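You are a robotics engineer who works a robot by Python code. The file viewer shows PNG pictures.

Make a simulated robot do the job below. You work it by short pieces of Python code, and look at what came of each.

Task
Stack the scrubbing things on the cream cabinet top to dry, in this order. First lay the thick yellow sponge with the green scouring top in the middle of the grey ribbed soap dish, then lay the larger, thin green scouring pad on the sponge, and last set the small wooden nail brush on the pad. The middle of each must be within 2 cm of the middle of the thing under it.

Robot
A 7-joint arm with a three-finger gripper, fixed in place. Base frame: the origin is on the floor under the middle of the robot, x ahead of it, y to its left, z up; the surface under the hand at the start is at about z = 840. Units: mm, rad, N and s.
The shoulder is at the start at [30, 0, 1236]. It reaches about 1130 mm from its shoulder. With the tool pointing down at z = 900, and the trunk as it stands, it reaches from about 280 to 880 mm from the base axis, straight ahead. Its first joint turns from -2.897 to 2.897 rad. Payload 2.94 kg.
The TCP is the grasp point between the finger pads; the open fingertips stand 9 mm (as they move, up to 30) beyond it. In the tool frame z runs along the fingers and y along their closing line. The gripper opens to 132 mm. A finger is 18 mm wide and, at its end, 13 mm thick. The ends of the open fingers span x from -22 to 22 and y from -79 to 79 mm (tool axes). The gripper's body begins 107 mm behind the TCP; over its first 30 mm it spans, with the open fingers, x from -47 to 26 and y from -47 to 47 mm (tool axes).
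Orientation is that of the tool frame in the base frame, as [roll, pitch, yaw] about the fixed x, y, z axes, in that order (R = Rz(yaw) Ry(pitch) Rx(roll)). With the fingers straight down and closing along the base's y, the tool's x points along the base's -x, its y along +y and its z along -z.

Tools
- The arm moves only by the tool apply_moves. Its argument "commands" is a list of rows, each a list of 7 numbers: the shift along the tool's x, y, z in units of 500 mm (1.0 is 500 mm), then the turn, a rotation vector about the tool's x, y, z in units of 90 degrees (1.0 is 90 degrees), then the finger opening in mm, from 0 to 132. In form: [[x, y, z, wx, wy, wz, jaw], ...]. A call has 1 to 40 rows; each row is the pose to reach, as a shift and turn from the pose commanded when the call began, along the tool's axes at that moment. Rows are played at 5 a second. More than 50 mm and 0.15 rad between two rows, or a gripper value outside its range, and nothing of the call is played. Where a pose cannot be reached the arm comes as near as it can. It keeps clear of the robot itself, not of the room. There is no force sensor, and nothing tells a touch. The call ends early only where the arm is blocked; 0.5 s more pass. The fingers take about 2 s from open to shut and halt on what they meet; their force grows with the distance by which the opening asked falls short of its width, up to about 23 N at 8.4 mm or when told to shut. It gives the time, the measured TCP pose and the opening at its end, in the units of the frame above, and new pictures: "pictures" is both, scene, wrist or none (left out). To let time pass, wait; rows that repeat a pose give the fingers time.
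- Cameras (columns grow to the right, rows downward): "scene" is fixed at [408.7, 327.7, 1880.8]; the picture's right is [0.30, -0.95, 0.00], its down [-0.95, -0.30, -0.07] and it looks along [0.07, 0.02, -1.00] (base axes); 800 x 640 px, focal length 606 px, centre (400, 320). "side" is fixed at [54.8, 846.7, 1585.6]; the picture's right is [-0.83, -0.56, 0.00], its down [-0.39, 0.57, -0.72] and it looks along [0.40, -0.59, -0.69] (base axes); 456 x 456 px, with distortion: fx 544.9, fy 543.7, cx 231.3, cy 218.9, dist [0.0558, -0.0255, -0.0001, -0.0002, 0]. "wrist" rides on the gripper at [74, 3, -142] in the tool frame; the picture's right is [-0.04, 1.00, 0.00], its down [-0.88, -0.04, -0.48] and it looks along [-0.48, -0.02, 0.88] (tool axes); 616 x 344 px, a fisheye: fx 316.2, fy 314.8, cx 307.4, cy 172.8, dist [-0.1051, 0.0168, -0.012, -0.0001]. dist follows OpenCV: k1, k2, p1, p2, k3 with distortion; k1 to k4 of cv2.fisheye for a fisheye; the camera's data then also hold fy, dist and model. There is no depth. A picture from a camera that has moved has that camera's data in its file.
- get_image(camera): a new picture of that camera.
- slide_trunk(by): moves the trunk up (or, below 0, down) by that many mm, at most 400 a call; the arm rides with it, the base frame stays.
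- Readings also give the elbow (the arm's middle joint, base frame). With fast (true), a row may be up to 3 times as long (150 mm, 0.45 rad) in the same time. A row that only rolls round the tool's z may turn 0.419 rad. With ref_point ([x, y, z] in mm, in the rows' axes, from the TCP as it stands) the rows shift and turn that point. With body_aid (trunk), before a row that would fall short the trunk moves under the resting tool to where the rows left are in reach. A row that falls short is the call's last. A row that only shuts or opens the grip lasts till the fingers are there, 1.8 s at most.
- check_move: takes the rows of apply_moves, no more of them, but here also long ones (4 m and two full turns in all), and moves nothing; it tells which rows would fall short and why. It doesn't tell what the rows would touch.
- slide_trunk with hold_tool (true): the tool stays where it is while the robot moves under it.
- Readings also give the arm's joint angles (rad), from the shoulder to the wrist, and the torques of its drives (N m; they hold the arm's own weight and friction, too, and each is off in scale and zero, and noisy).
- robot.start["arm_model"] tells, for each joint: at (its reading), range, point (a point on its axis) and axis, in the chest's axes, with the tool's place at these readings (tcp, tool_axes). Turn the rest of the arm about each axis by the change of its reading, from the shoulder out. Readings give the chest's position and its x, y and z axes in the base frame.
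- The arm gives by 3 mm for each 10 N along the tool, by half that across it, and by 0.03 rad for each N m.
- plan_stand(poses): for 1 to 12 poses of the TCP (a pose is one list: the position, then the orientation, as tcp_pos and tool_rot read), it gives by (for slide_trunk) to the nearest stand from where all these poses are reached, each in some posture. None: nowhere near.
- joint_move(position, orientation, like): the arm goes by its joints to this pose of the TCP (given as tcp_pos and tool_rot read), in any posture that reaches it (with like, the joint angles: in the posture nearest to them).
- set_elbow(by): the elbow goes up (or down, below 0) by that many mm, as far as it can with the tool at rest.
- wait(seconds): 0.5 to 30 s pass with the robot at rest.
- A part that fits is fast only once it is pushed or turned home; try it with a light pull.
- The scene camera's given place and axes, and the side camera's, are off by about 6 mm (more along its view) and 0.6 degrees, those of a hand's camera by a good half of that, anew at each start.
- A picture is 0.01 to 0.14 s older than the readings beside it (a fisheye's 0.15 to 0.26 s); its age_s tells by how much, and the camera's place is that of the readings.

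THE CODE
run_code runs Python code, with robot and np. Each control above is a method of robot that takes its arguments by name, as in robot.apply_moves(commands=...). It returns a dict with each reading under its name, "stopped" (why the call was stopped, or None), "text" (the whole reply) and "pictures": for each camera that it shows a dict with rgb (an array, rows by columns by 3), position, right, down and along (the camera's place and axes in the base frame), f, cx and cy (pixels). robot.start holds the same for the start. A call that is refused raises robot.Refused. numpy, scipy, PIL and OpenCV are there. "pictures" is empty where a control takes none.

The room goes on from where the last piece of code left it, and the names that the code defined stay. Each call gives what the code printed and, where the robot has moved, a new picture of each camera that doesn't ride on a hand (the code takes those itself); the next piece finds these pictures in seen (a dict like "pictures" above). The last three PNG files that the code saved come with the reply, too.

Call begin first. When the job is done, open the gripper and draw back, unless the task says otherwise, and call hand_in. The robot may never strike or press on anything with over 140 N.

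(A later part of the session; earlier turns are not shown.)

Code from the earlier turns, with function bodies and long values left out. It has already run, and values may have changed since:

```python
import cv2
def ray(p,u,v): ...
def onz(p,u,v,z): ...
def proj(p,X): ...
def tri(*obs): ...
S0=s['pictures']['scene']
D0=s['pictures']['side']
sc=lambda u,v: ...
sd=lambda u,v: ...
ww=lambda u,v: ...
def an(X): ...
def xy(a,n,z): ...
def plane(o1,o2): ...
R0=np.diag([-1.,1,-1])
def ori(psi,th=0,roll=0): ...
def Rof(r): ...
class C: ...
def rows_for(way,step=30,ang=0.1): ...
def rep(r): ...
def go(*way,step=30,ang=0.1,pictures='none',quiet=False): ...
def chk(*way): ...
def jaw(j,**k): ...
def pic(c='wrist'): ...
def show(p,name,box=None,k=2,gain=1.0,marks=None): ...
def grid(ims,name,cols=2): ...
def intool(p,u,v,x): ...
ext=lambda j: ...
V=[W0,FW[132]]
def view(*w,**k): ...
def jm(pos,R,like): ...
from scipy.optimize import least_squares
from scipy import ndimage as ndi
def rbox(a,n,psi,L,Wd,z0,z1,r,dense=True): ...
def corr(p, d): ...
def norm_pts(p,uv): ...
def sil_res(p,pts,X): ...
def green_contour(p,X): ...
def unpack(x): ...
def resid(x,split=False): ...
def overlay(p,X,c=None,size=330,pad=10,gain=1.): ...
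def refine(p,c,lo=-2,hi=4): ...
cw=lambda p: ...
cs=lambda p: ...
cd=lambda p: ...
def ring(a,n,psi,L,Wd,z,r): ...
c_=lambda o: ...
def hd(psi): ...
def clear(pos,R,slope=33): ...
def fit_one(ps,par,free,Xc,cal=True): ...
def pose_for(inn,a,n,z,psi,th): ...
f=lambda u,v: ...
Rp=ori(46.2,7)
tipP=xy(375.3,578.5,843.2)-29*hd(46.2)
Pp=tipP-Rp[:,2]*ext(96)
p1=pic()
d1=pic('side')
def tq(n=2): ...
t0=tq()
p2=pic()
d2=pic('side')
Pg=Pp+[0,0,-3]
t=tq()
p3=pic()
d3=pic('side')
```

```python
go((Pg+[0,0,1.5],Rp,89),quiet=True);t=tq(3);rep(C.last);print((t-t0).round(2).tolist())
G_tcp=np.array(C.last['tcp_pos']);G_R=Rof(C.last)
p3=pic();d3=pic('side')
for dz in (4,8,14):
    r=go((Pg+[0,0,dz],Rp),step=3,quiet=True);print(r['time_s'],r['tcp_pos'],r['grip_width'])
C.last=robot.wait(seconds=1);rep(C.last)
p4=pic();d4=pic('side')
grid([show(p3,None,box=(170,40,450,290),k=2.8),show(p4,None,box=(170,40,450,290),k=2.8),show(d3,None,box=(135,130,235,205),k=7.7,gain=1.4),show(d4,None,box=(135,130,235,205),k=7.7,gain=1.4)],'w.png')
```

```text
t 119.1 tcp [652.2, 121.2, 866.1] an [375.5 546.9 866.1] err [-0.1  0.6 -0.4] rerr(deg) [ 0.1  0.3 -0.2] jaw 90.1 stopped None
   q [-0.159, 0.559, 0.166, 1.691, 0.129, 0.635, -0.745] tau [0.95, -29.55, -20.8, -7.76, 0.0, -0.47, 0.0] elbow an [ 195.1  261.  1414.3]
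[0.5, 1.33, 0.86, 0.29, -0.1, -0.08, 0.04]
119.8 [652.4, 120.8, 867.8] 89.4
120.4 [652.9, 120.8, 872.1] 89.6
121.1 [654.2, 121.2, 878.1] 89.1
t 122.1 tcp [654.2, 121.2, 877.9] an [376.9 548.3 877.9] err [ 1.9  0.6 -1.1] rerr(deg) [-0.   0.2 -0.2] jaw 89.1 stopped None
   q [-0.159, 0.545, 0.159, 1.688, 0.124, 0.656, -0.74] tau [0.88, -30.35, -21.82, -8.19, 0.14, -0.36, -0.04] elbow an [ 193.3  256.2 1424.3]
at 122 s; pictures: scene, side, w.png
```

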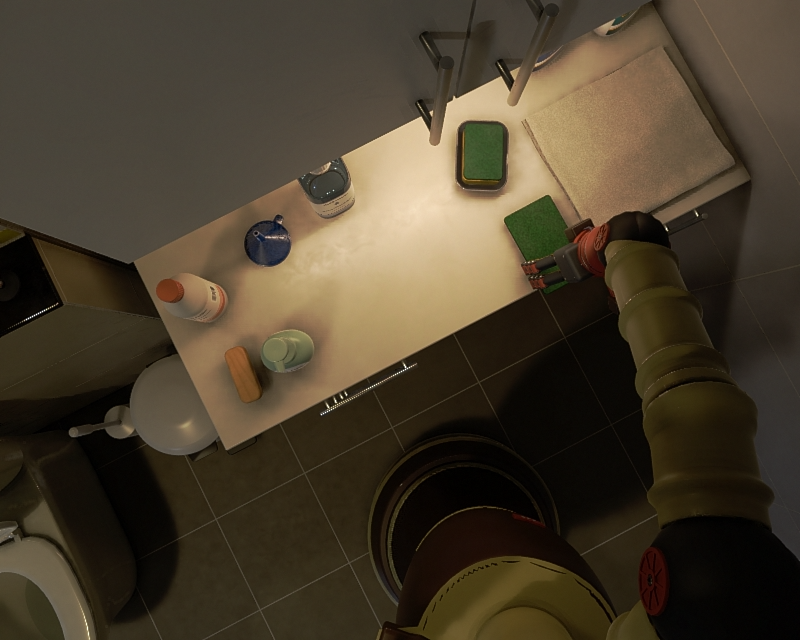

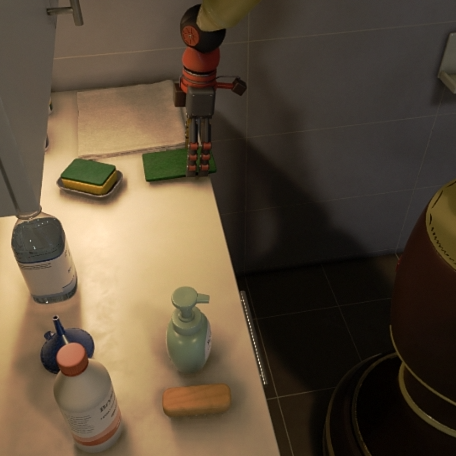

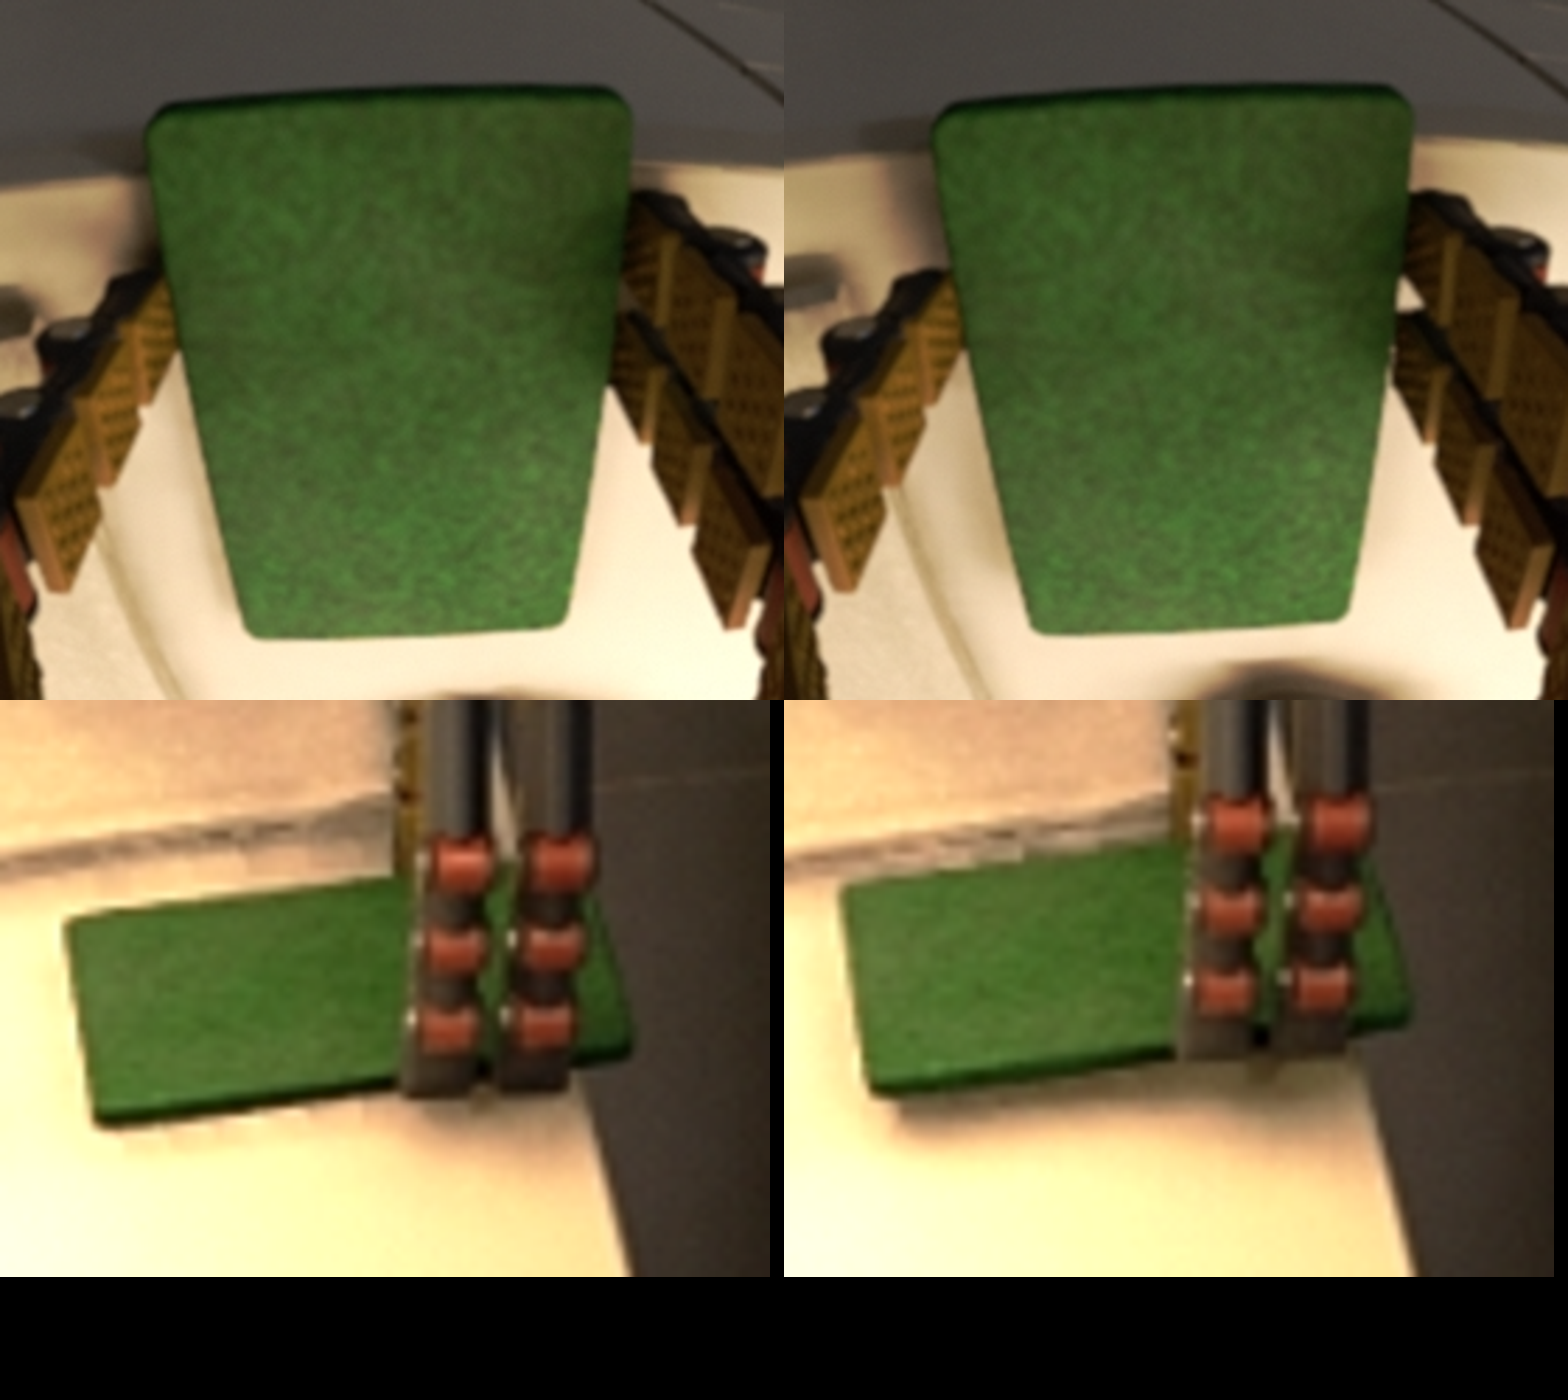

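```python
go((C.pos+xy(-45,24,0),Rp),step=10)
C.last=robot.wait(seconds=4);rep(C.last)
p5=pic();d5=pic('side');s5=pic('scene')
def fitpad(ps,par,Xc):
    ob=[]
    for p in ps:
        c=green_contour(p,Xc);c=refine(p,c);ob.append((p,norm_pts(p,c)))
    def model(y):
        X=rbox(0,0,0,148.5,y[6],0,7,5.8);R=ori(y[3],y[4],y[5])@R0
        return X@R.T+xy(*y[:3])
    rs=lambda y:np.concatenate([sil_res(p,n_,model(y))-.38 for p,n_ in ob])
    f=least_squares(rs,par,loss='soft_l1');f=least_squares(rs,f.x,loss='cauchy',f_scale=.7)
    print('pad a,n,zbottom,psi,pitch,roll,W',f.x,'med',np.median(abs(rs(f.x))).round(2));return f.x
pz=fitpad([cw(p5),cd(d5),cs(s5)],[331,603,852,46,0,0,90],xy(331,640,858))
grid([show(p4,None,box=(170,40,450,290),k=2.8),show(p5,None,box=(170,40,450,290),k=2.8),show(d5,None,box=(125,140,225,215),k=7.7,gain=1.4)],'w.png')
```

```text
t 123.7 tcp [636.7, 169.8, 878.7] an [330.1 570.3 878.7] err [-0.7  0.5 -0.3] rerr(deg) [-0.1  0.3 -0.2] jaw 89.7 stopped None
   q [-0.243, 0.529, 0.169, 1.703, 0.11, 0.641, -0.646] tau [0.96, -30.67, -22.04, -8.69, 0.14, -0.29, -0.05] elbow an [ 170.5  268.6 1427.2]
t 127.7 tcp [636.8, 169.7, 879.0] an [330.3 570.3 879. ] err [-0.6  0.4 -0. ] rerr(deg) [-0.   0.2 -0.2] jaw 89.7 stopped None
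   q [-0.243, 0.529, 0.168, 1.703, 0.112, 0.641, -0.649] tau [1.05, -30.17, -21.93, -8.41, 0.11, -0.38, -0.04] elbow an [ 170.5  268.6 1427.2]
pad a,n,zbottom,psi,pitch,roll,W [332.  604.1 850.8  45.9  -1.2  -0.3  87.8] med 0.31
at 128 s; pictures: scene, side, w.png
```

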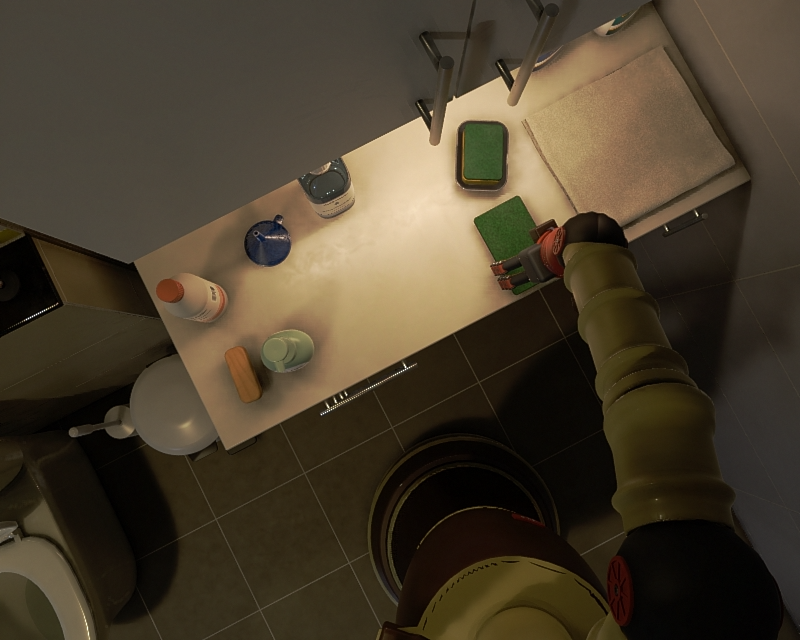

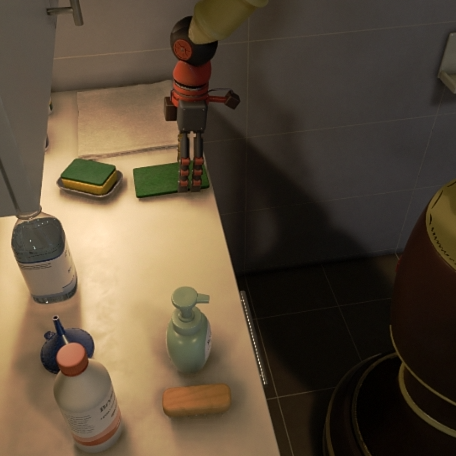

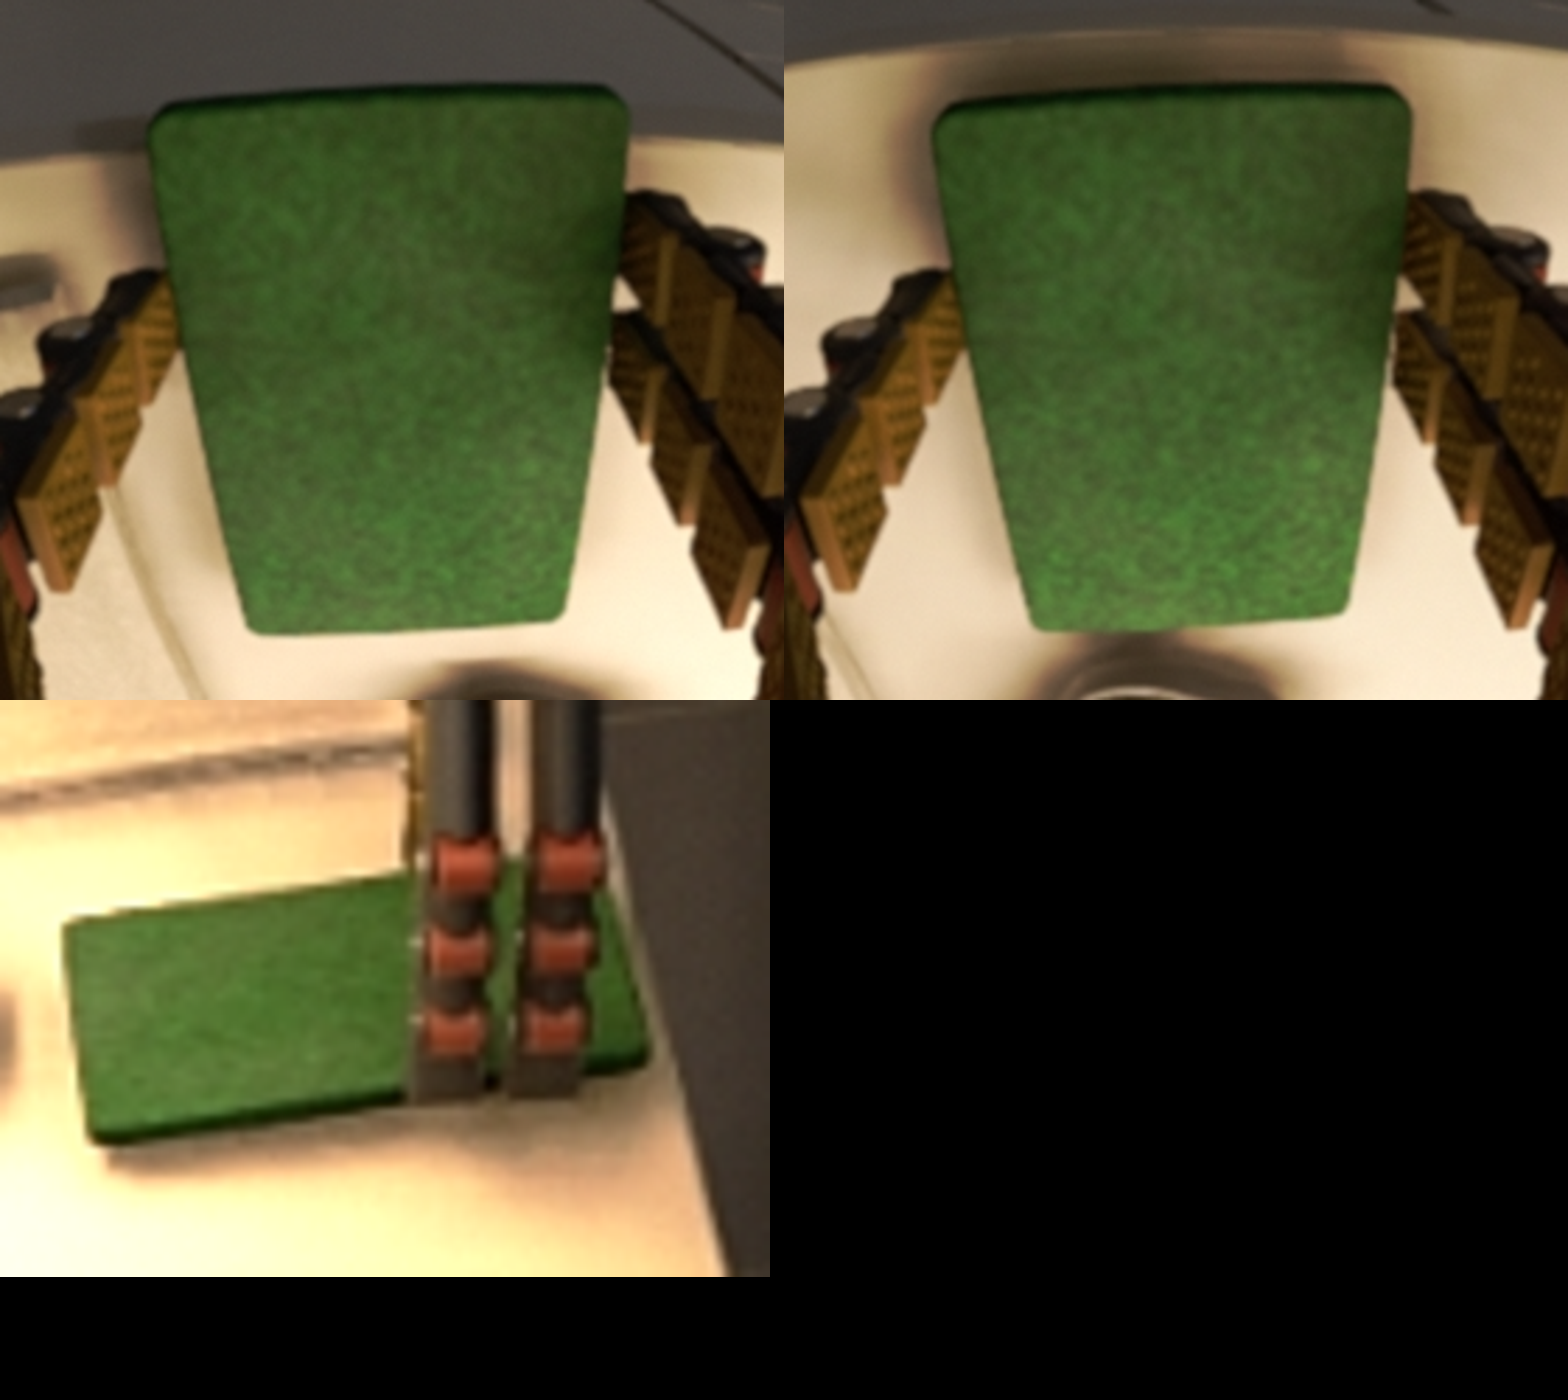

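```python
pad_in=p5['R'].T@(xy(*pz[:3])-p5['tcp']);print(pad_in)
T=np.array([347.5,765.0])
w0=pose_for(pad_in,330,606,885,42,9)
w1=pose_for(pad_in,305,660,902,16.2,13)
w2=pose_for(pad_in,*T,897,16.2,13.5)
w3=pose_for(pad_in,*T,885.5,16.2,10.5)
for w in (w0,w1,w2,w3):print(an(w[0]),clear(*w))
go(w0,w1,w2,step=16,ang=0.07)
C.last=robot.wait(seconds=0.5);rep(C.last)
p6=pic();d6=pic('side')
pz2=fitpad([cw(p6),cd(d6)],[*T,897,16.2,4,0,88],xy(*T,904)+hd(16.2)*40)
grid([show(cw(p6),None,box=(170,40,450,290),k=2.8),show(d6,None,box=(30,0,210,220),k=3.5,gain=1.3)],'w.png')
```

```text
[-30.2  -2.4  32. ]
[325.8 571.3 911.9] (178, 143)
[285.3 629.  926.4] (130, 99)
[327.7 733.9 921. ] (34, 21)
[328.3 735.  911.4] (27, 21)
t 131.9 tcp [748.9, 288.0, 923.0] an [325.9 733.2 923. ] err [-1.7  0.8  2. ] rerr(deg) [0.1 0.  0.2] jaw 89.1 stopped None
   q [-0.387, 0.724, 0.079, 1.353, -0.033, 0.745, 0.122] tau [1.23, -35.33, -25.09, -10.28, 0.06, -0.61, -0.09] elbow an [ 154.6  330.6 1384.5]
t 132.4 tcp [750.5, 286.6, 920.9] an [328.  733.3 920.9] err [-0.1 -0.6 -0.1] rerr(deg) [0.1 0.  0.2] jaw 89.1 stopped None
   q [-0.386, 0.724, 0.079, 1.353, -0.033, 0.745, 0.122] tau [0.5, -36.27, -24.82, -10.14, 0.04, -0.77, -0.03] elbow an [ 154.6  330.6 1384.5]
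pad a,n,zbottom,psi,pitch,roll,W [345.4 765.  897.3  16.    5.6  -1.6  87.3] med 0.26
at 132 s; pictures: scene, side, w.png
```

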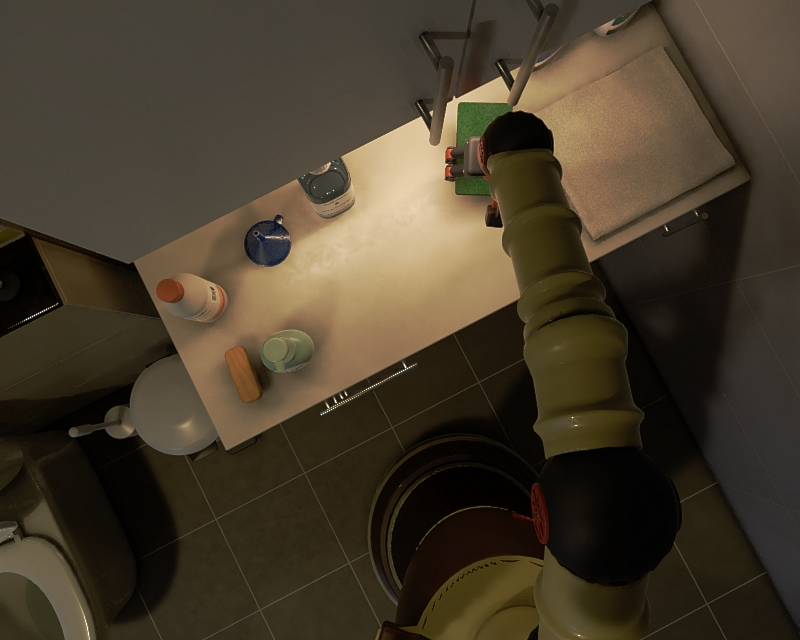

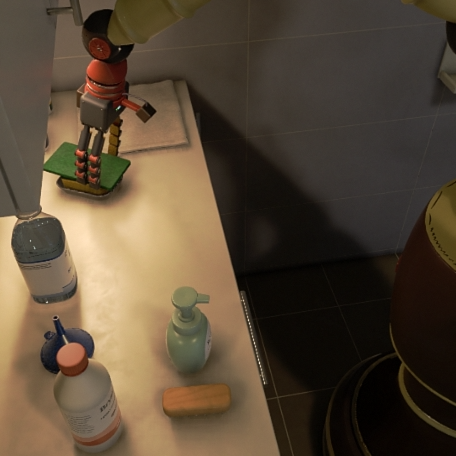

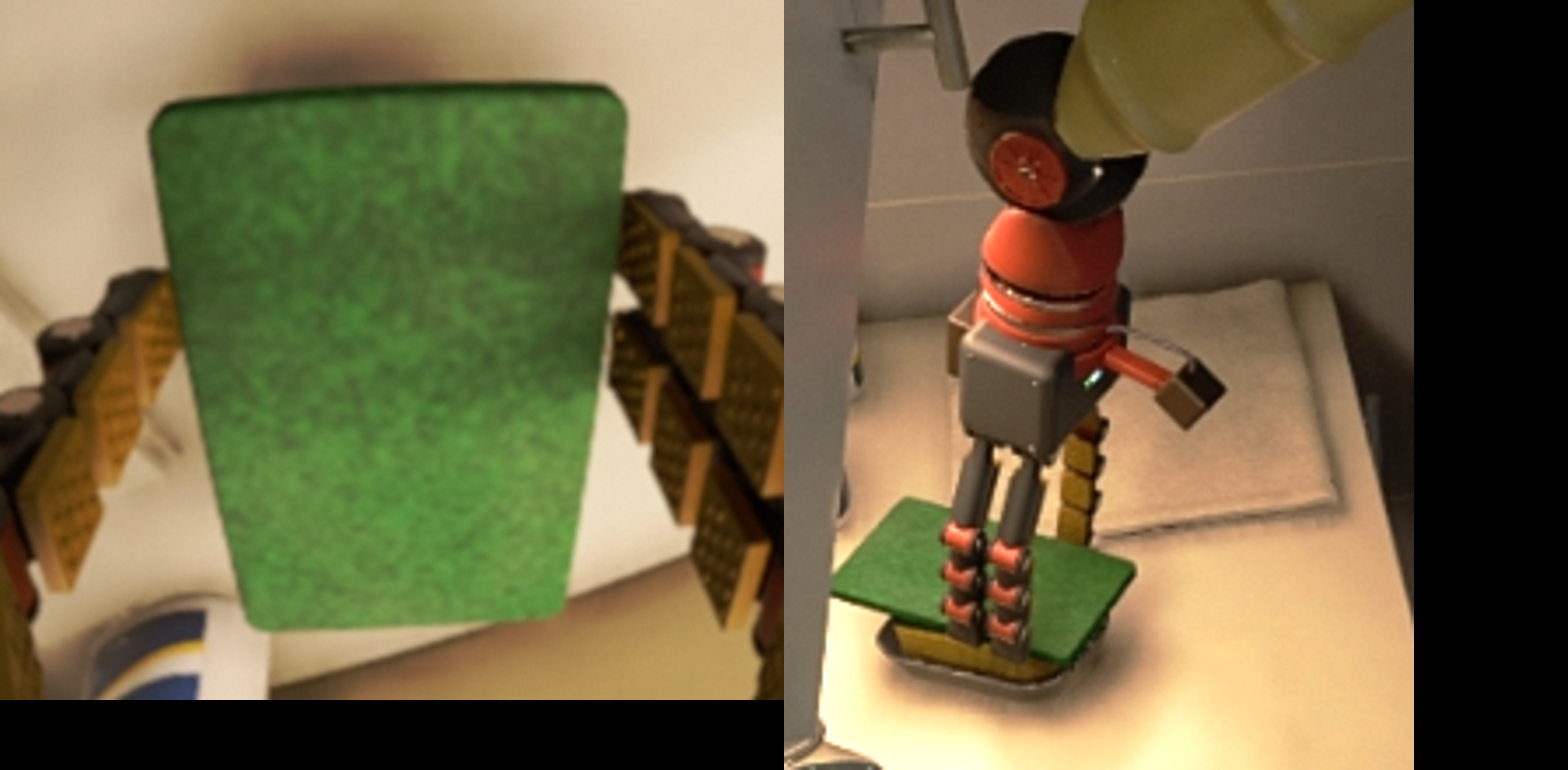

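```python
w3=pose_for(pad_in,T[0]+1.2,T[1],885,16.2,10.2);print(clear(*w3))
go(w3,step=3)
C.last=robot.wait(seconds=0.5);rep(C.last)
p7=pic();d7=pic('side')
for j in (94,99,104,114): jaw(j,quiet=True)
C.last=robot.wait(seconds=1);rep(C.last)
p8=pic();d8=pic('side')
pz3=fitpad([cw(p8),cd(d8)],[*T,884,16.2,0,0,97],xy(*T,891)+hd(16.2)*40)
grid([show(p7,None,box=(170,40,450,290),k=2.8),show(p8,None,box=(170,40,450,290),k=2.8),show(d7,None,box=(40,125,140,205),k=7.7,gain=1.3),show(d8,None,box=(40,125,140,205),k=7.7,gain=1.3)],'w.png')
```

```text
(26, 20)
t 133.8 tcp [753.7, 287.0, 910.5] an [330.  735.9 910.5] err [ 0.8  0.2 -0.6] rerr(deg) [-0.2  0.1 -0. ] jaw 89.1 stopped None
   q [-0.386, 0.782, 0.061, 1.286, -0.028, 0.833, 0.12] tau [1.13, -37.1, -24.59, -9.84, 0.02, -0.59, -0.09] elbow an [ 157.3  346.1 1361.3]
t 134.3 tcp [753.8, 287.0, 910.4] an [330.1 736.  910.4] err [ 0.9  0.2 -0.7] rerr(deg) [-0.2  0.1 -0. ] jaw 89.1 stopped None
   q [-0.386, 0.782, 0.061, 1.286, -0.028, 0.831, 0.12] tau [0.9, -36.8, -25.07, -9.83, -0.02, -0.63, -0.07] elbow an [ 157.3  346.1 1361.3]
t 139.4 tcp [753.6, 285.2, 911.2] an [331.2 734.5 911.2] err [ 0.7 -1.6  0.1] rerr(deg) [-0.1  0.1  0. ] jaw 114.0 stopped None
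   q [-0.382, 0.778, 0.063, 1.292, -0.026, 0.829, 0.117] tau [0.81, -37.08, -25.0, -9.96, 0.08, -0.55, -0.04] elbow an [ 158.4  345.6 1364.4]
pad a,n,zbottom,psi,pitch,roll,W [345.5 766.6 887.3  17.    0.5  -2.8  96.2] med 0.26
at 139 s; pictures: scene, side, w.png
```

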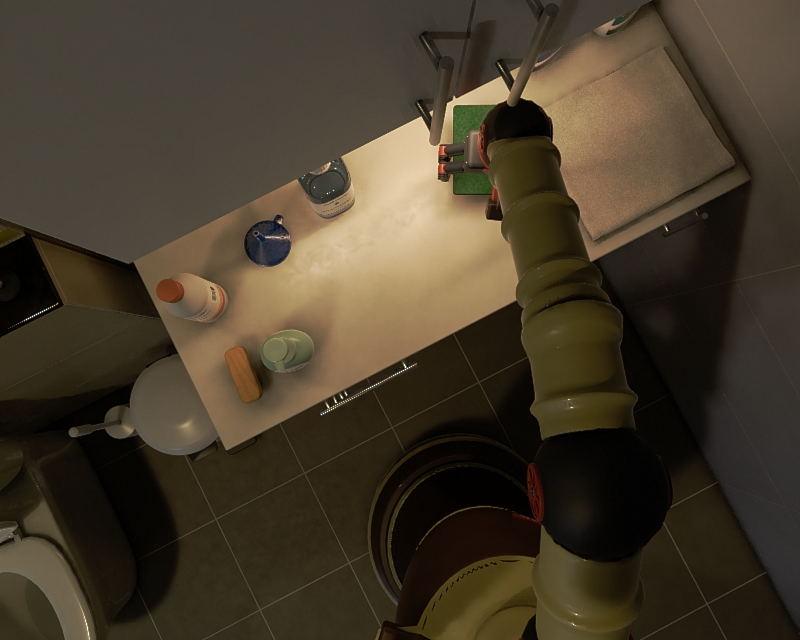

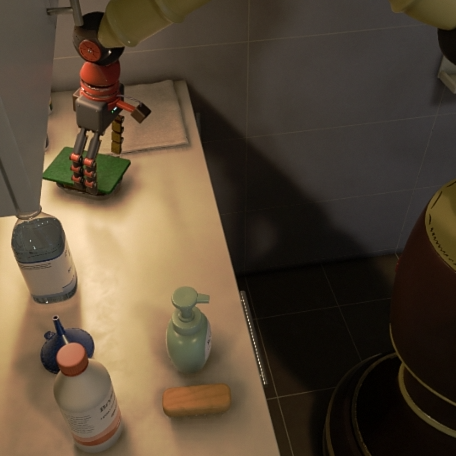

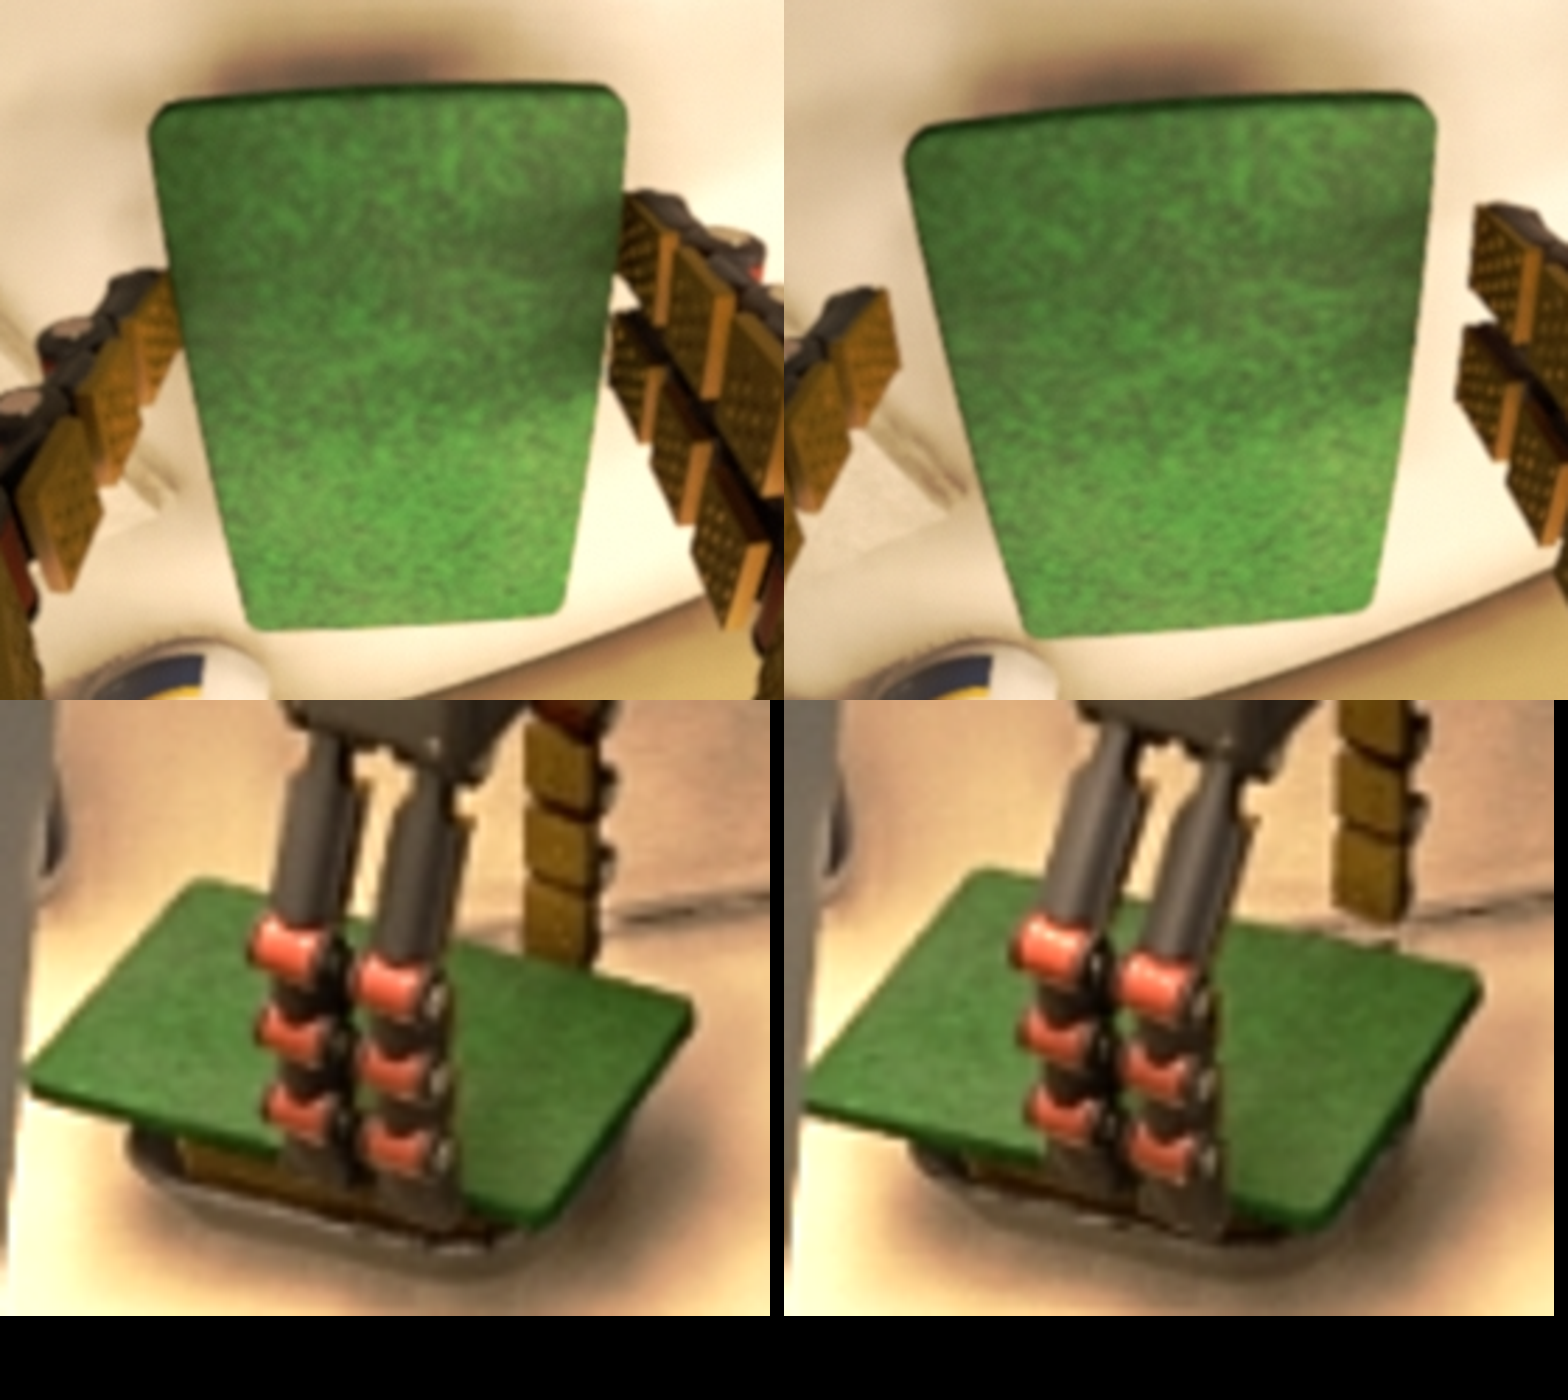

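```python
jaw(132,quiet=True)
P5=C.pos.copy()
u1=(P5+[0,0,12]-hd(16.2)*15,ori(16.2,13));u2=(P5+[0,0,35]-hd(16.2)*70,ori(16.2,16))
print(clear(*u1),clear(*u2))
go(u1,u2,step=12,ang=0.04)
C.last=robot.wait(seconds=0.6);p8=pic()
go((xy(240,590,925),ori(12,22)),step=20)
C.last=robot.wait(seconds=0.6);rep(C.last);p9=pic();d9=pic('side');s9=pic('scene')
pz4=fitpad([cw(p8),cw(p9),cd(d9),cs(s9)],[*T,884,16.2,0,0,97],xy(*T,891))
# brush
def wood_contour(p,X):
    k=4;im=cv2.resize(cv2.GaussianBlur(p['rgb'].astype(np.float32),(0,0),.6),None,fx=k,fy=k,interpolation=cv2.INTER_CUBIC)
    q=(im[...,0]-im[...,2])/(im[...,0]+1);u,v=proj(p,X)[0];u=int(u*k);v=int(v*k)
    m=q>0.5*(q[v,u]+np.median(q[max(0,v-120):v+120,max(0,u-120):u+120]))
    lab,_=ndi.label(m);mm=ndi.binary_fill_holes(lab==lab[v,u])
    c=max(cv2.findContours(mm.astype(np.uint8),cv2.RETR_EXTERNAL,cv2.CHAIN_APPROX_NONE)[0],key=len)[:,0].astype(float)
    return (c[::max(1,len(c)//70)]+.5)/k-.5
vs=[cw(V[i]) for i in (10,11,12)]+[cs(S0),cd(D0)]
ob=[(p,wood_contour(p,xy(-176,619,872))) for p in vs];ob=[(p,c,norm_pts(p,c)) for p,c in ob]
rs=lambda y:np.concatenate([sil_res(p,n_,rbox(*y)) for p,c,n_ in ob])
fb=least_squares(rs,[-176,619,41,92,34,856,872,10],loss='soft_l1');BR=fb.x;print('brush',BR,np.median(abs(rs(BR))))
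grid([overlay(p,rbox(*BR),c,size=400) for p,c,_ in ob],'fs.png',3)
grid([show(p9,None,box=(170,90,450,290),k=2.8),show(d9,None,box=(40,125,140,205),k=7.7,gain=1.3)],'w.png')
```

```text
(42, 23) (95, 62)
t 142.2 tcp [685.0, 266.0, 944.8] an [296.3 672.5 944.8] err [-0.6 -1.2 -1.3] rerr(deg) [-0.3  0.2 -0.1] jaw 132.1 stopped None
   q [-0.398, 0.513, 0.143, 1.59, -0.059, 0.616, 0.161] tau [0.53, -31.72, -23.23, -9.49, 0.07, -0.68, -0.01] elbow an [ 126.4  277.3 1433.7]
t 144.6 tcp [586.9, 248.2, 925.4] an [239.5 590.5 925.4] err [0.  0.7 0.4] rerr(deg) [ 0.   0.2 -0. ] jaw 132.1 stopped None
   q [-0.459, 0.283, 0.283, 1.902, -0.298, 0.311, 0.517] tau [1.06, -24.68, -20.85, -8.6, 0.04, -0.86, -0.05] elbow an [  87.3  226.5 1473.1]
t 145.2 tcp [586.8, 248.2, 925.8] an [239.4 590.4 925.8] err [-0.1  0.7  0.8] rerr(deg) [0.1 0.3 0.1] jaw 132.1 stopped None
   q [-0.459, 0.283, 0.283, 1.902, -0.297, 0.312, 0.515] tau [0.62, -24.48, -20.62, -8.68, 0.0, -0.87, -0.05] elbow an [  92.6  224.8 1475.7]
pad a,n,zbottom,psi,pitch,roll,W [347.7 766.5 885.3  17.    1.1  -2.7  97.7] med 0.37
brush [-174.1  620.    41.2   92.5   30.9  853.8  867.4   12.2] 1.2886542211473966
at 145 s; pictures: scene, side, fs.png, w.png
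```

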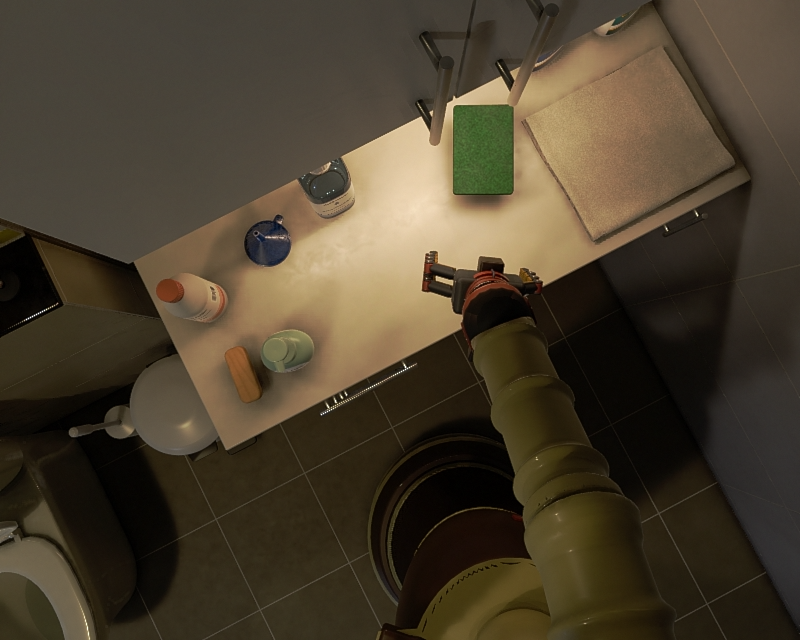

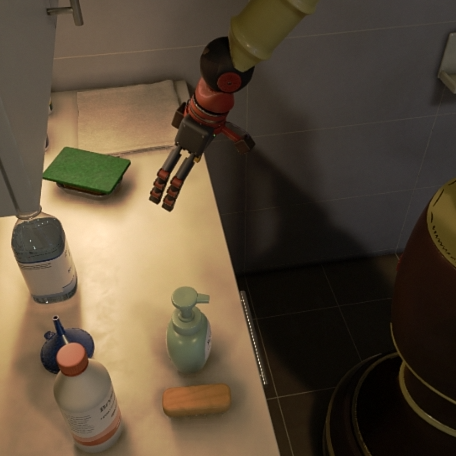

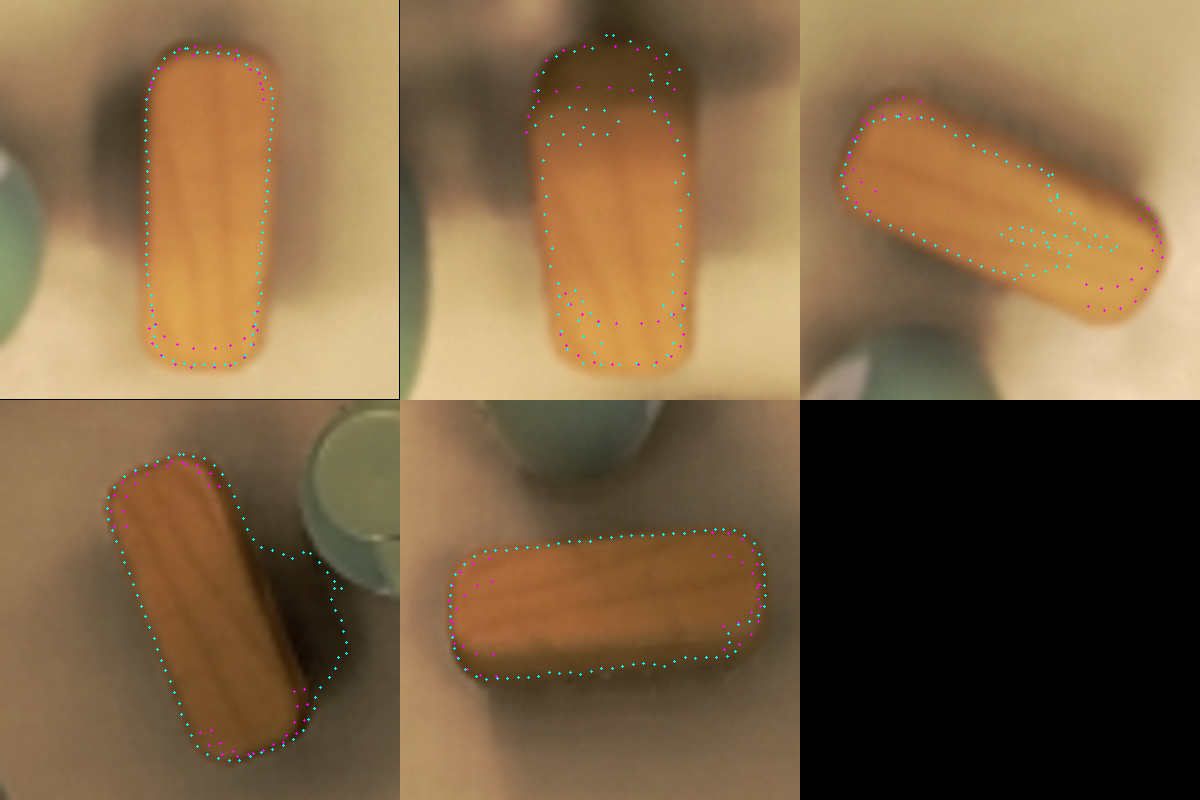

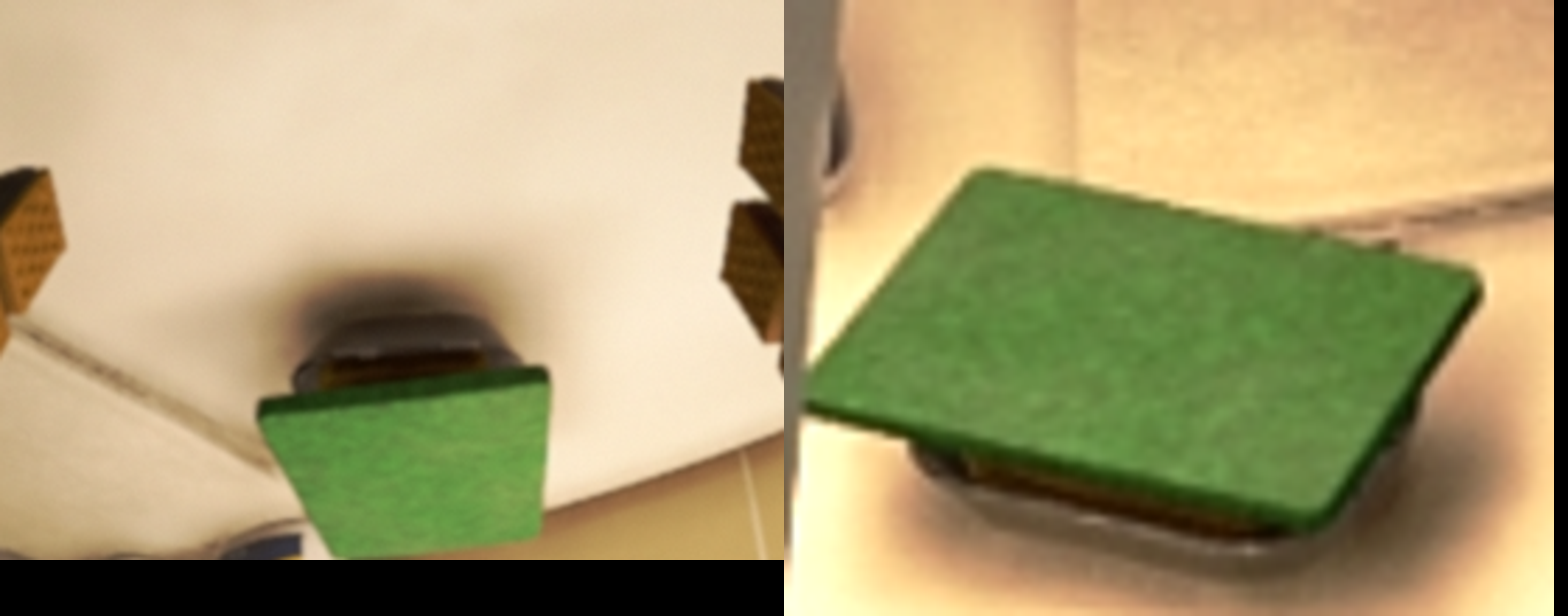

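```python
PADF=pz4.copy()
go((xy(200,560,1040),ori(25,8),52),step=25)
r=robot.slide_trunk(by=-90,hold_tool=True);C.last=r;rep(r)
Rb=ori(41.2,22)
tipB=xy(-174.3,619.8,853)-13*hd(41.2)
Pb=tipB-Rb[:,2]*ext(34);print(an(Pb))
pre=Pb-Rb[:,2]*130
way=[(xy(0,520,1060),ori(45,8)),(xy(-180,520,1060),ori(45,12)),(pre,Rb)]
chk(*way,(Pb,Rb))
go(*way,step=30)
C.last=robot.wait(seconds=0.6);rep(C.last)
p1=pic()
br=[-174.3,619.8,41.2,95,34,866,11]
fp=[tipB+Rb@[x_,y_,0] for x_,y_ in [(9,-26),(-9,-26),(9,-44),(-9,-44),(22,26),(-22,26),(22,44),(-22,44)]]
show(cw(p1),'w.png',marks=np.vstack([ring(*br),fp]))
```

```text
t 146.9 tcp [536.2, 254.7, 1040.3] an [ 199.1  559.3 1040.3] err [-1.2  0.1  0.3] rerr(deg) [-0.3  0.1 -0. ] jaw 51.6 stopped None
   q [-0.466, 0.211, 0.129, 1.831, -0.009, 0.831, 0.035] tau [0.9, -23.8, -19.76, -9.75, 0.05, -0.54, -0.07] elbow an [  71.6  175.4 1510.4]
t 148.9 tcp [536.3, 253.5, 1040.9] an [ 200.   558.5 1040.9] err [-1.1 -1.1  0.9] rerr(deg) [-0.2  0.1 -0. ] jaw 51.6 stopped None
   q [-0.466, 0.164, 0.065, 1.742, -0.007, 1.03, 0.033] tau [0.61, -21.66, -19.24, -10.51, 0.07, -0.56, -0.02] elbow an [  62.   143.5 1433. ]
[-175.9  596.   879.8]
every row is in reach
t 153.2 tcp [262.0, 513.7, 1000.2] an [-178.   548.5 1000.2] err [ 1.6 -0.  -0.1] rerr(deg) [-0.2  0.2 -0.2] jaw 51.6 stopped None
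   q [-1.236, 0.035, 0.187, 1.909, -0.293, 0.693, 0.717] tau [0.97, -18.84, -19.32, -10.33, -0.17, -0.77, -0.04] elbow an [ -22.6  107.8 1438.8]
t 153.8 tcp [262.0, 513.7, 1000.3] an [-178.   548.5 1000.3] err [ 1.6 -0.  -0. ] rerr(deg) [-0.1  0.1 -0.1] jaw 51.6 stopped None
   q [-1.236, 0.035, 0.187, 1.909, -0.295, 0.693, 0.717] tau [0.75, -19.16, -18.94, -10.4, -0.19, -0.85, -0.06] elbow an [ -22.6  107.8 1438.8]
at 154 s; pictures: scene, side, w.png
```

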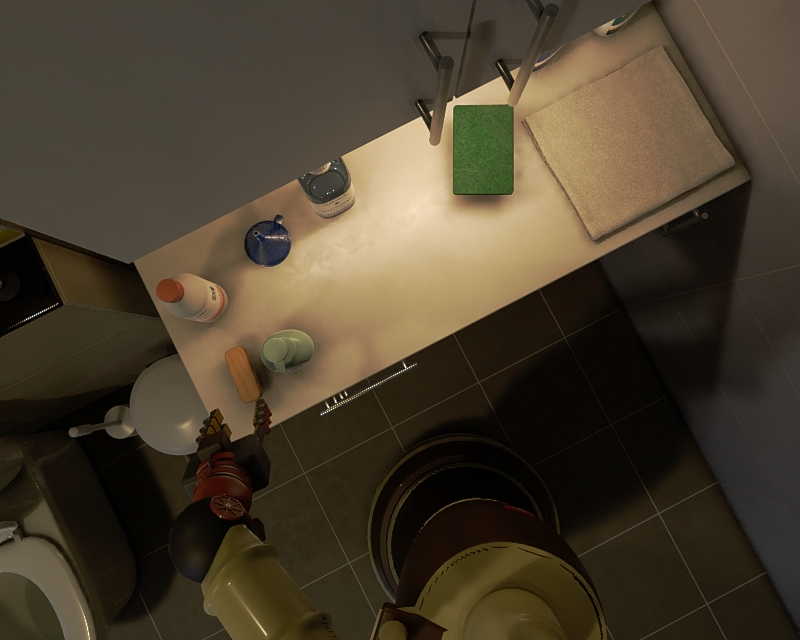

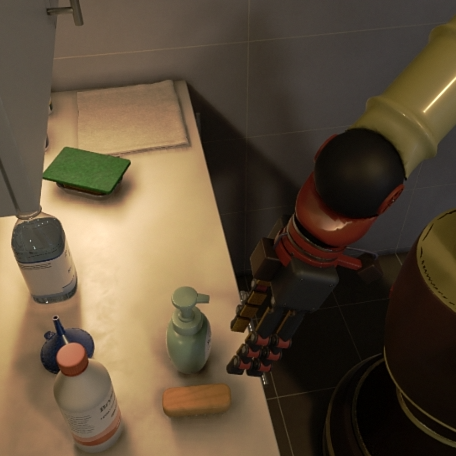

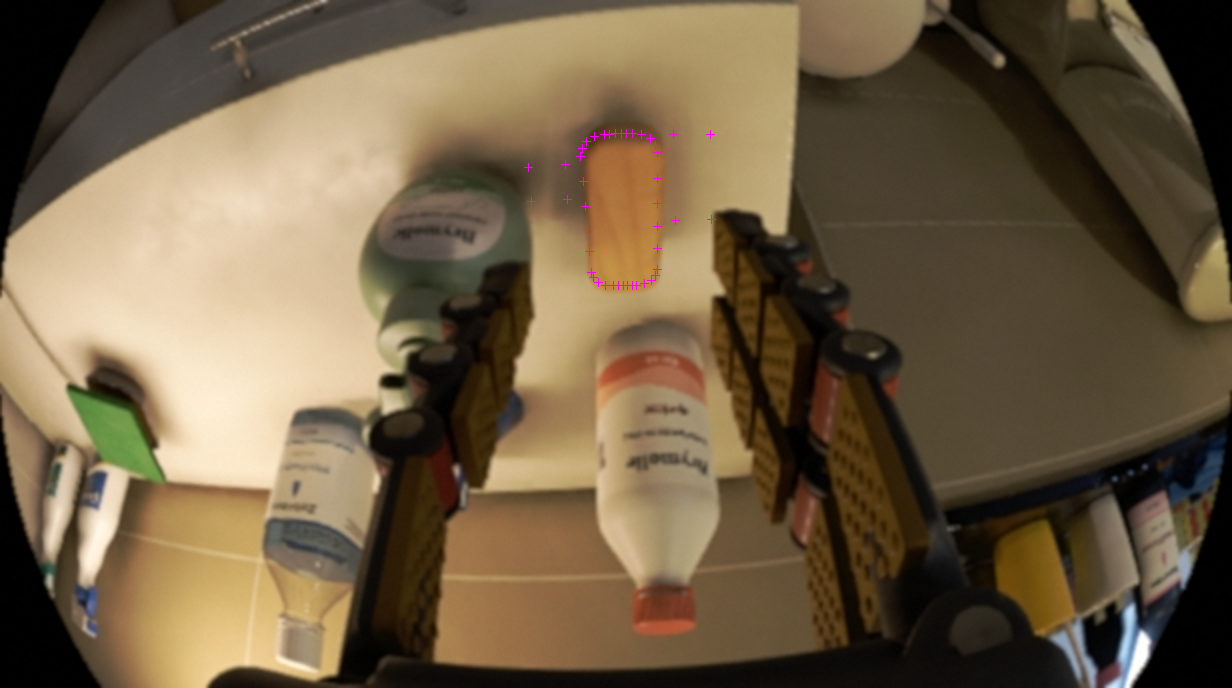

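```python
sh=Rb[:,1]*2.0;Pb=Pb+sh;tipB=tipB+sh;br[:2]=an(xy(br[0],br[1],0)+sh)[:2]
go((Pb-Rb[:,2]*85,Rb,48),step=15)
go((Pb-Rb[:,2]*38,Rb),step=12)
C.last=robot.wait(seconds=0.6);rep(C.last)
p1=pic();d1=pic('side');s1=pic('scene')
fp=[tipB+Rb@[x_,y_,0] for x_,y_ in [(9,-24),(-9,-24),(9,-42),(-9,-42),(22,24),(-22,24),(22,42),(-22,42)]]
grid([show(cw(p1),None,box=(130,20,430,270),k=2.7,marks=np.vstack([ring(*br),fp]),gain=1.2),show(d1,None,box=(140,270,300,430),k=4.2,gain=1.5),show(s1,None,box=(190,310,340,440),k=5,gain=1.7)],'w.png')
```

```text
t 155.4 tcp [272.3, 525.2, 959.5] an [-178.8  563.9  959.5] err [ 0.5 -1.1  0.9] rerr(deg) [ 0.2 -0.  -0.3] jaw 47.5 stopped None
   q [-1.223, 0.087, 0.229, 1.902, -0.325, 0.602, 0.749] tau [0.54, -20.51, -19.79, -10.03, -0.22, -0.75, -0.05] elbow an [ -31.7  138.7 1424.3]
t 156.8 tcp [284.7, 536.3, 915.2] an [-177.9  580.5  915.2] err [-0.4 -1.6  0.2] rerr(deg) [ 0.2 -0.  -0.3] jaw 47.5 stopped None
   q [-1.208, 0.15, 0.271, 1.88, -0.361, 0.518, 0.78] tau [0.93, -21.76, -20.55, -9.75, -0.15, -0.82, -0.07] elbow an [ -45.   171.2 1413.8]
t 157.4 tcp [284.9, 536.6, 915.1] an [-178.   580.9  915.1] err [-0.2 -1.3  0.1] rerr(deg) [ 0.2 -0.  -0.3] jaw 47.5 stopped None
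   q [-1.208, 0.152, 0.271, 1.88, -0.361, 0.518, 0.78] tau [0.71, -22.76, -20.61, -9.49, -0.21, -0.8, -0.03] elbow an [ -46.5  168.1 1409.7]
at 157 s; pictures: scene, side, w.png
```

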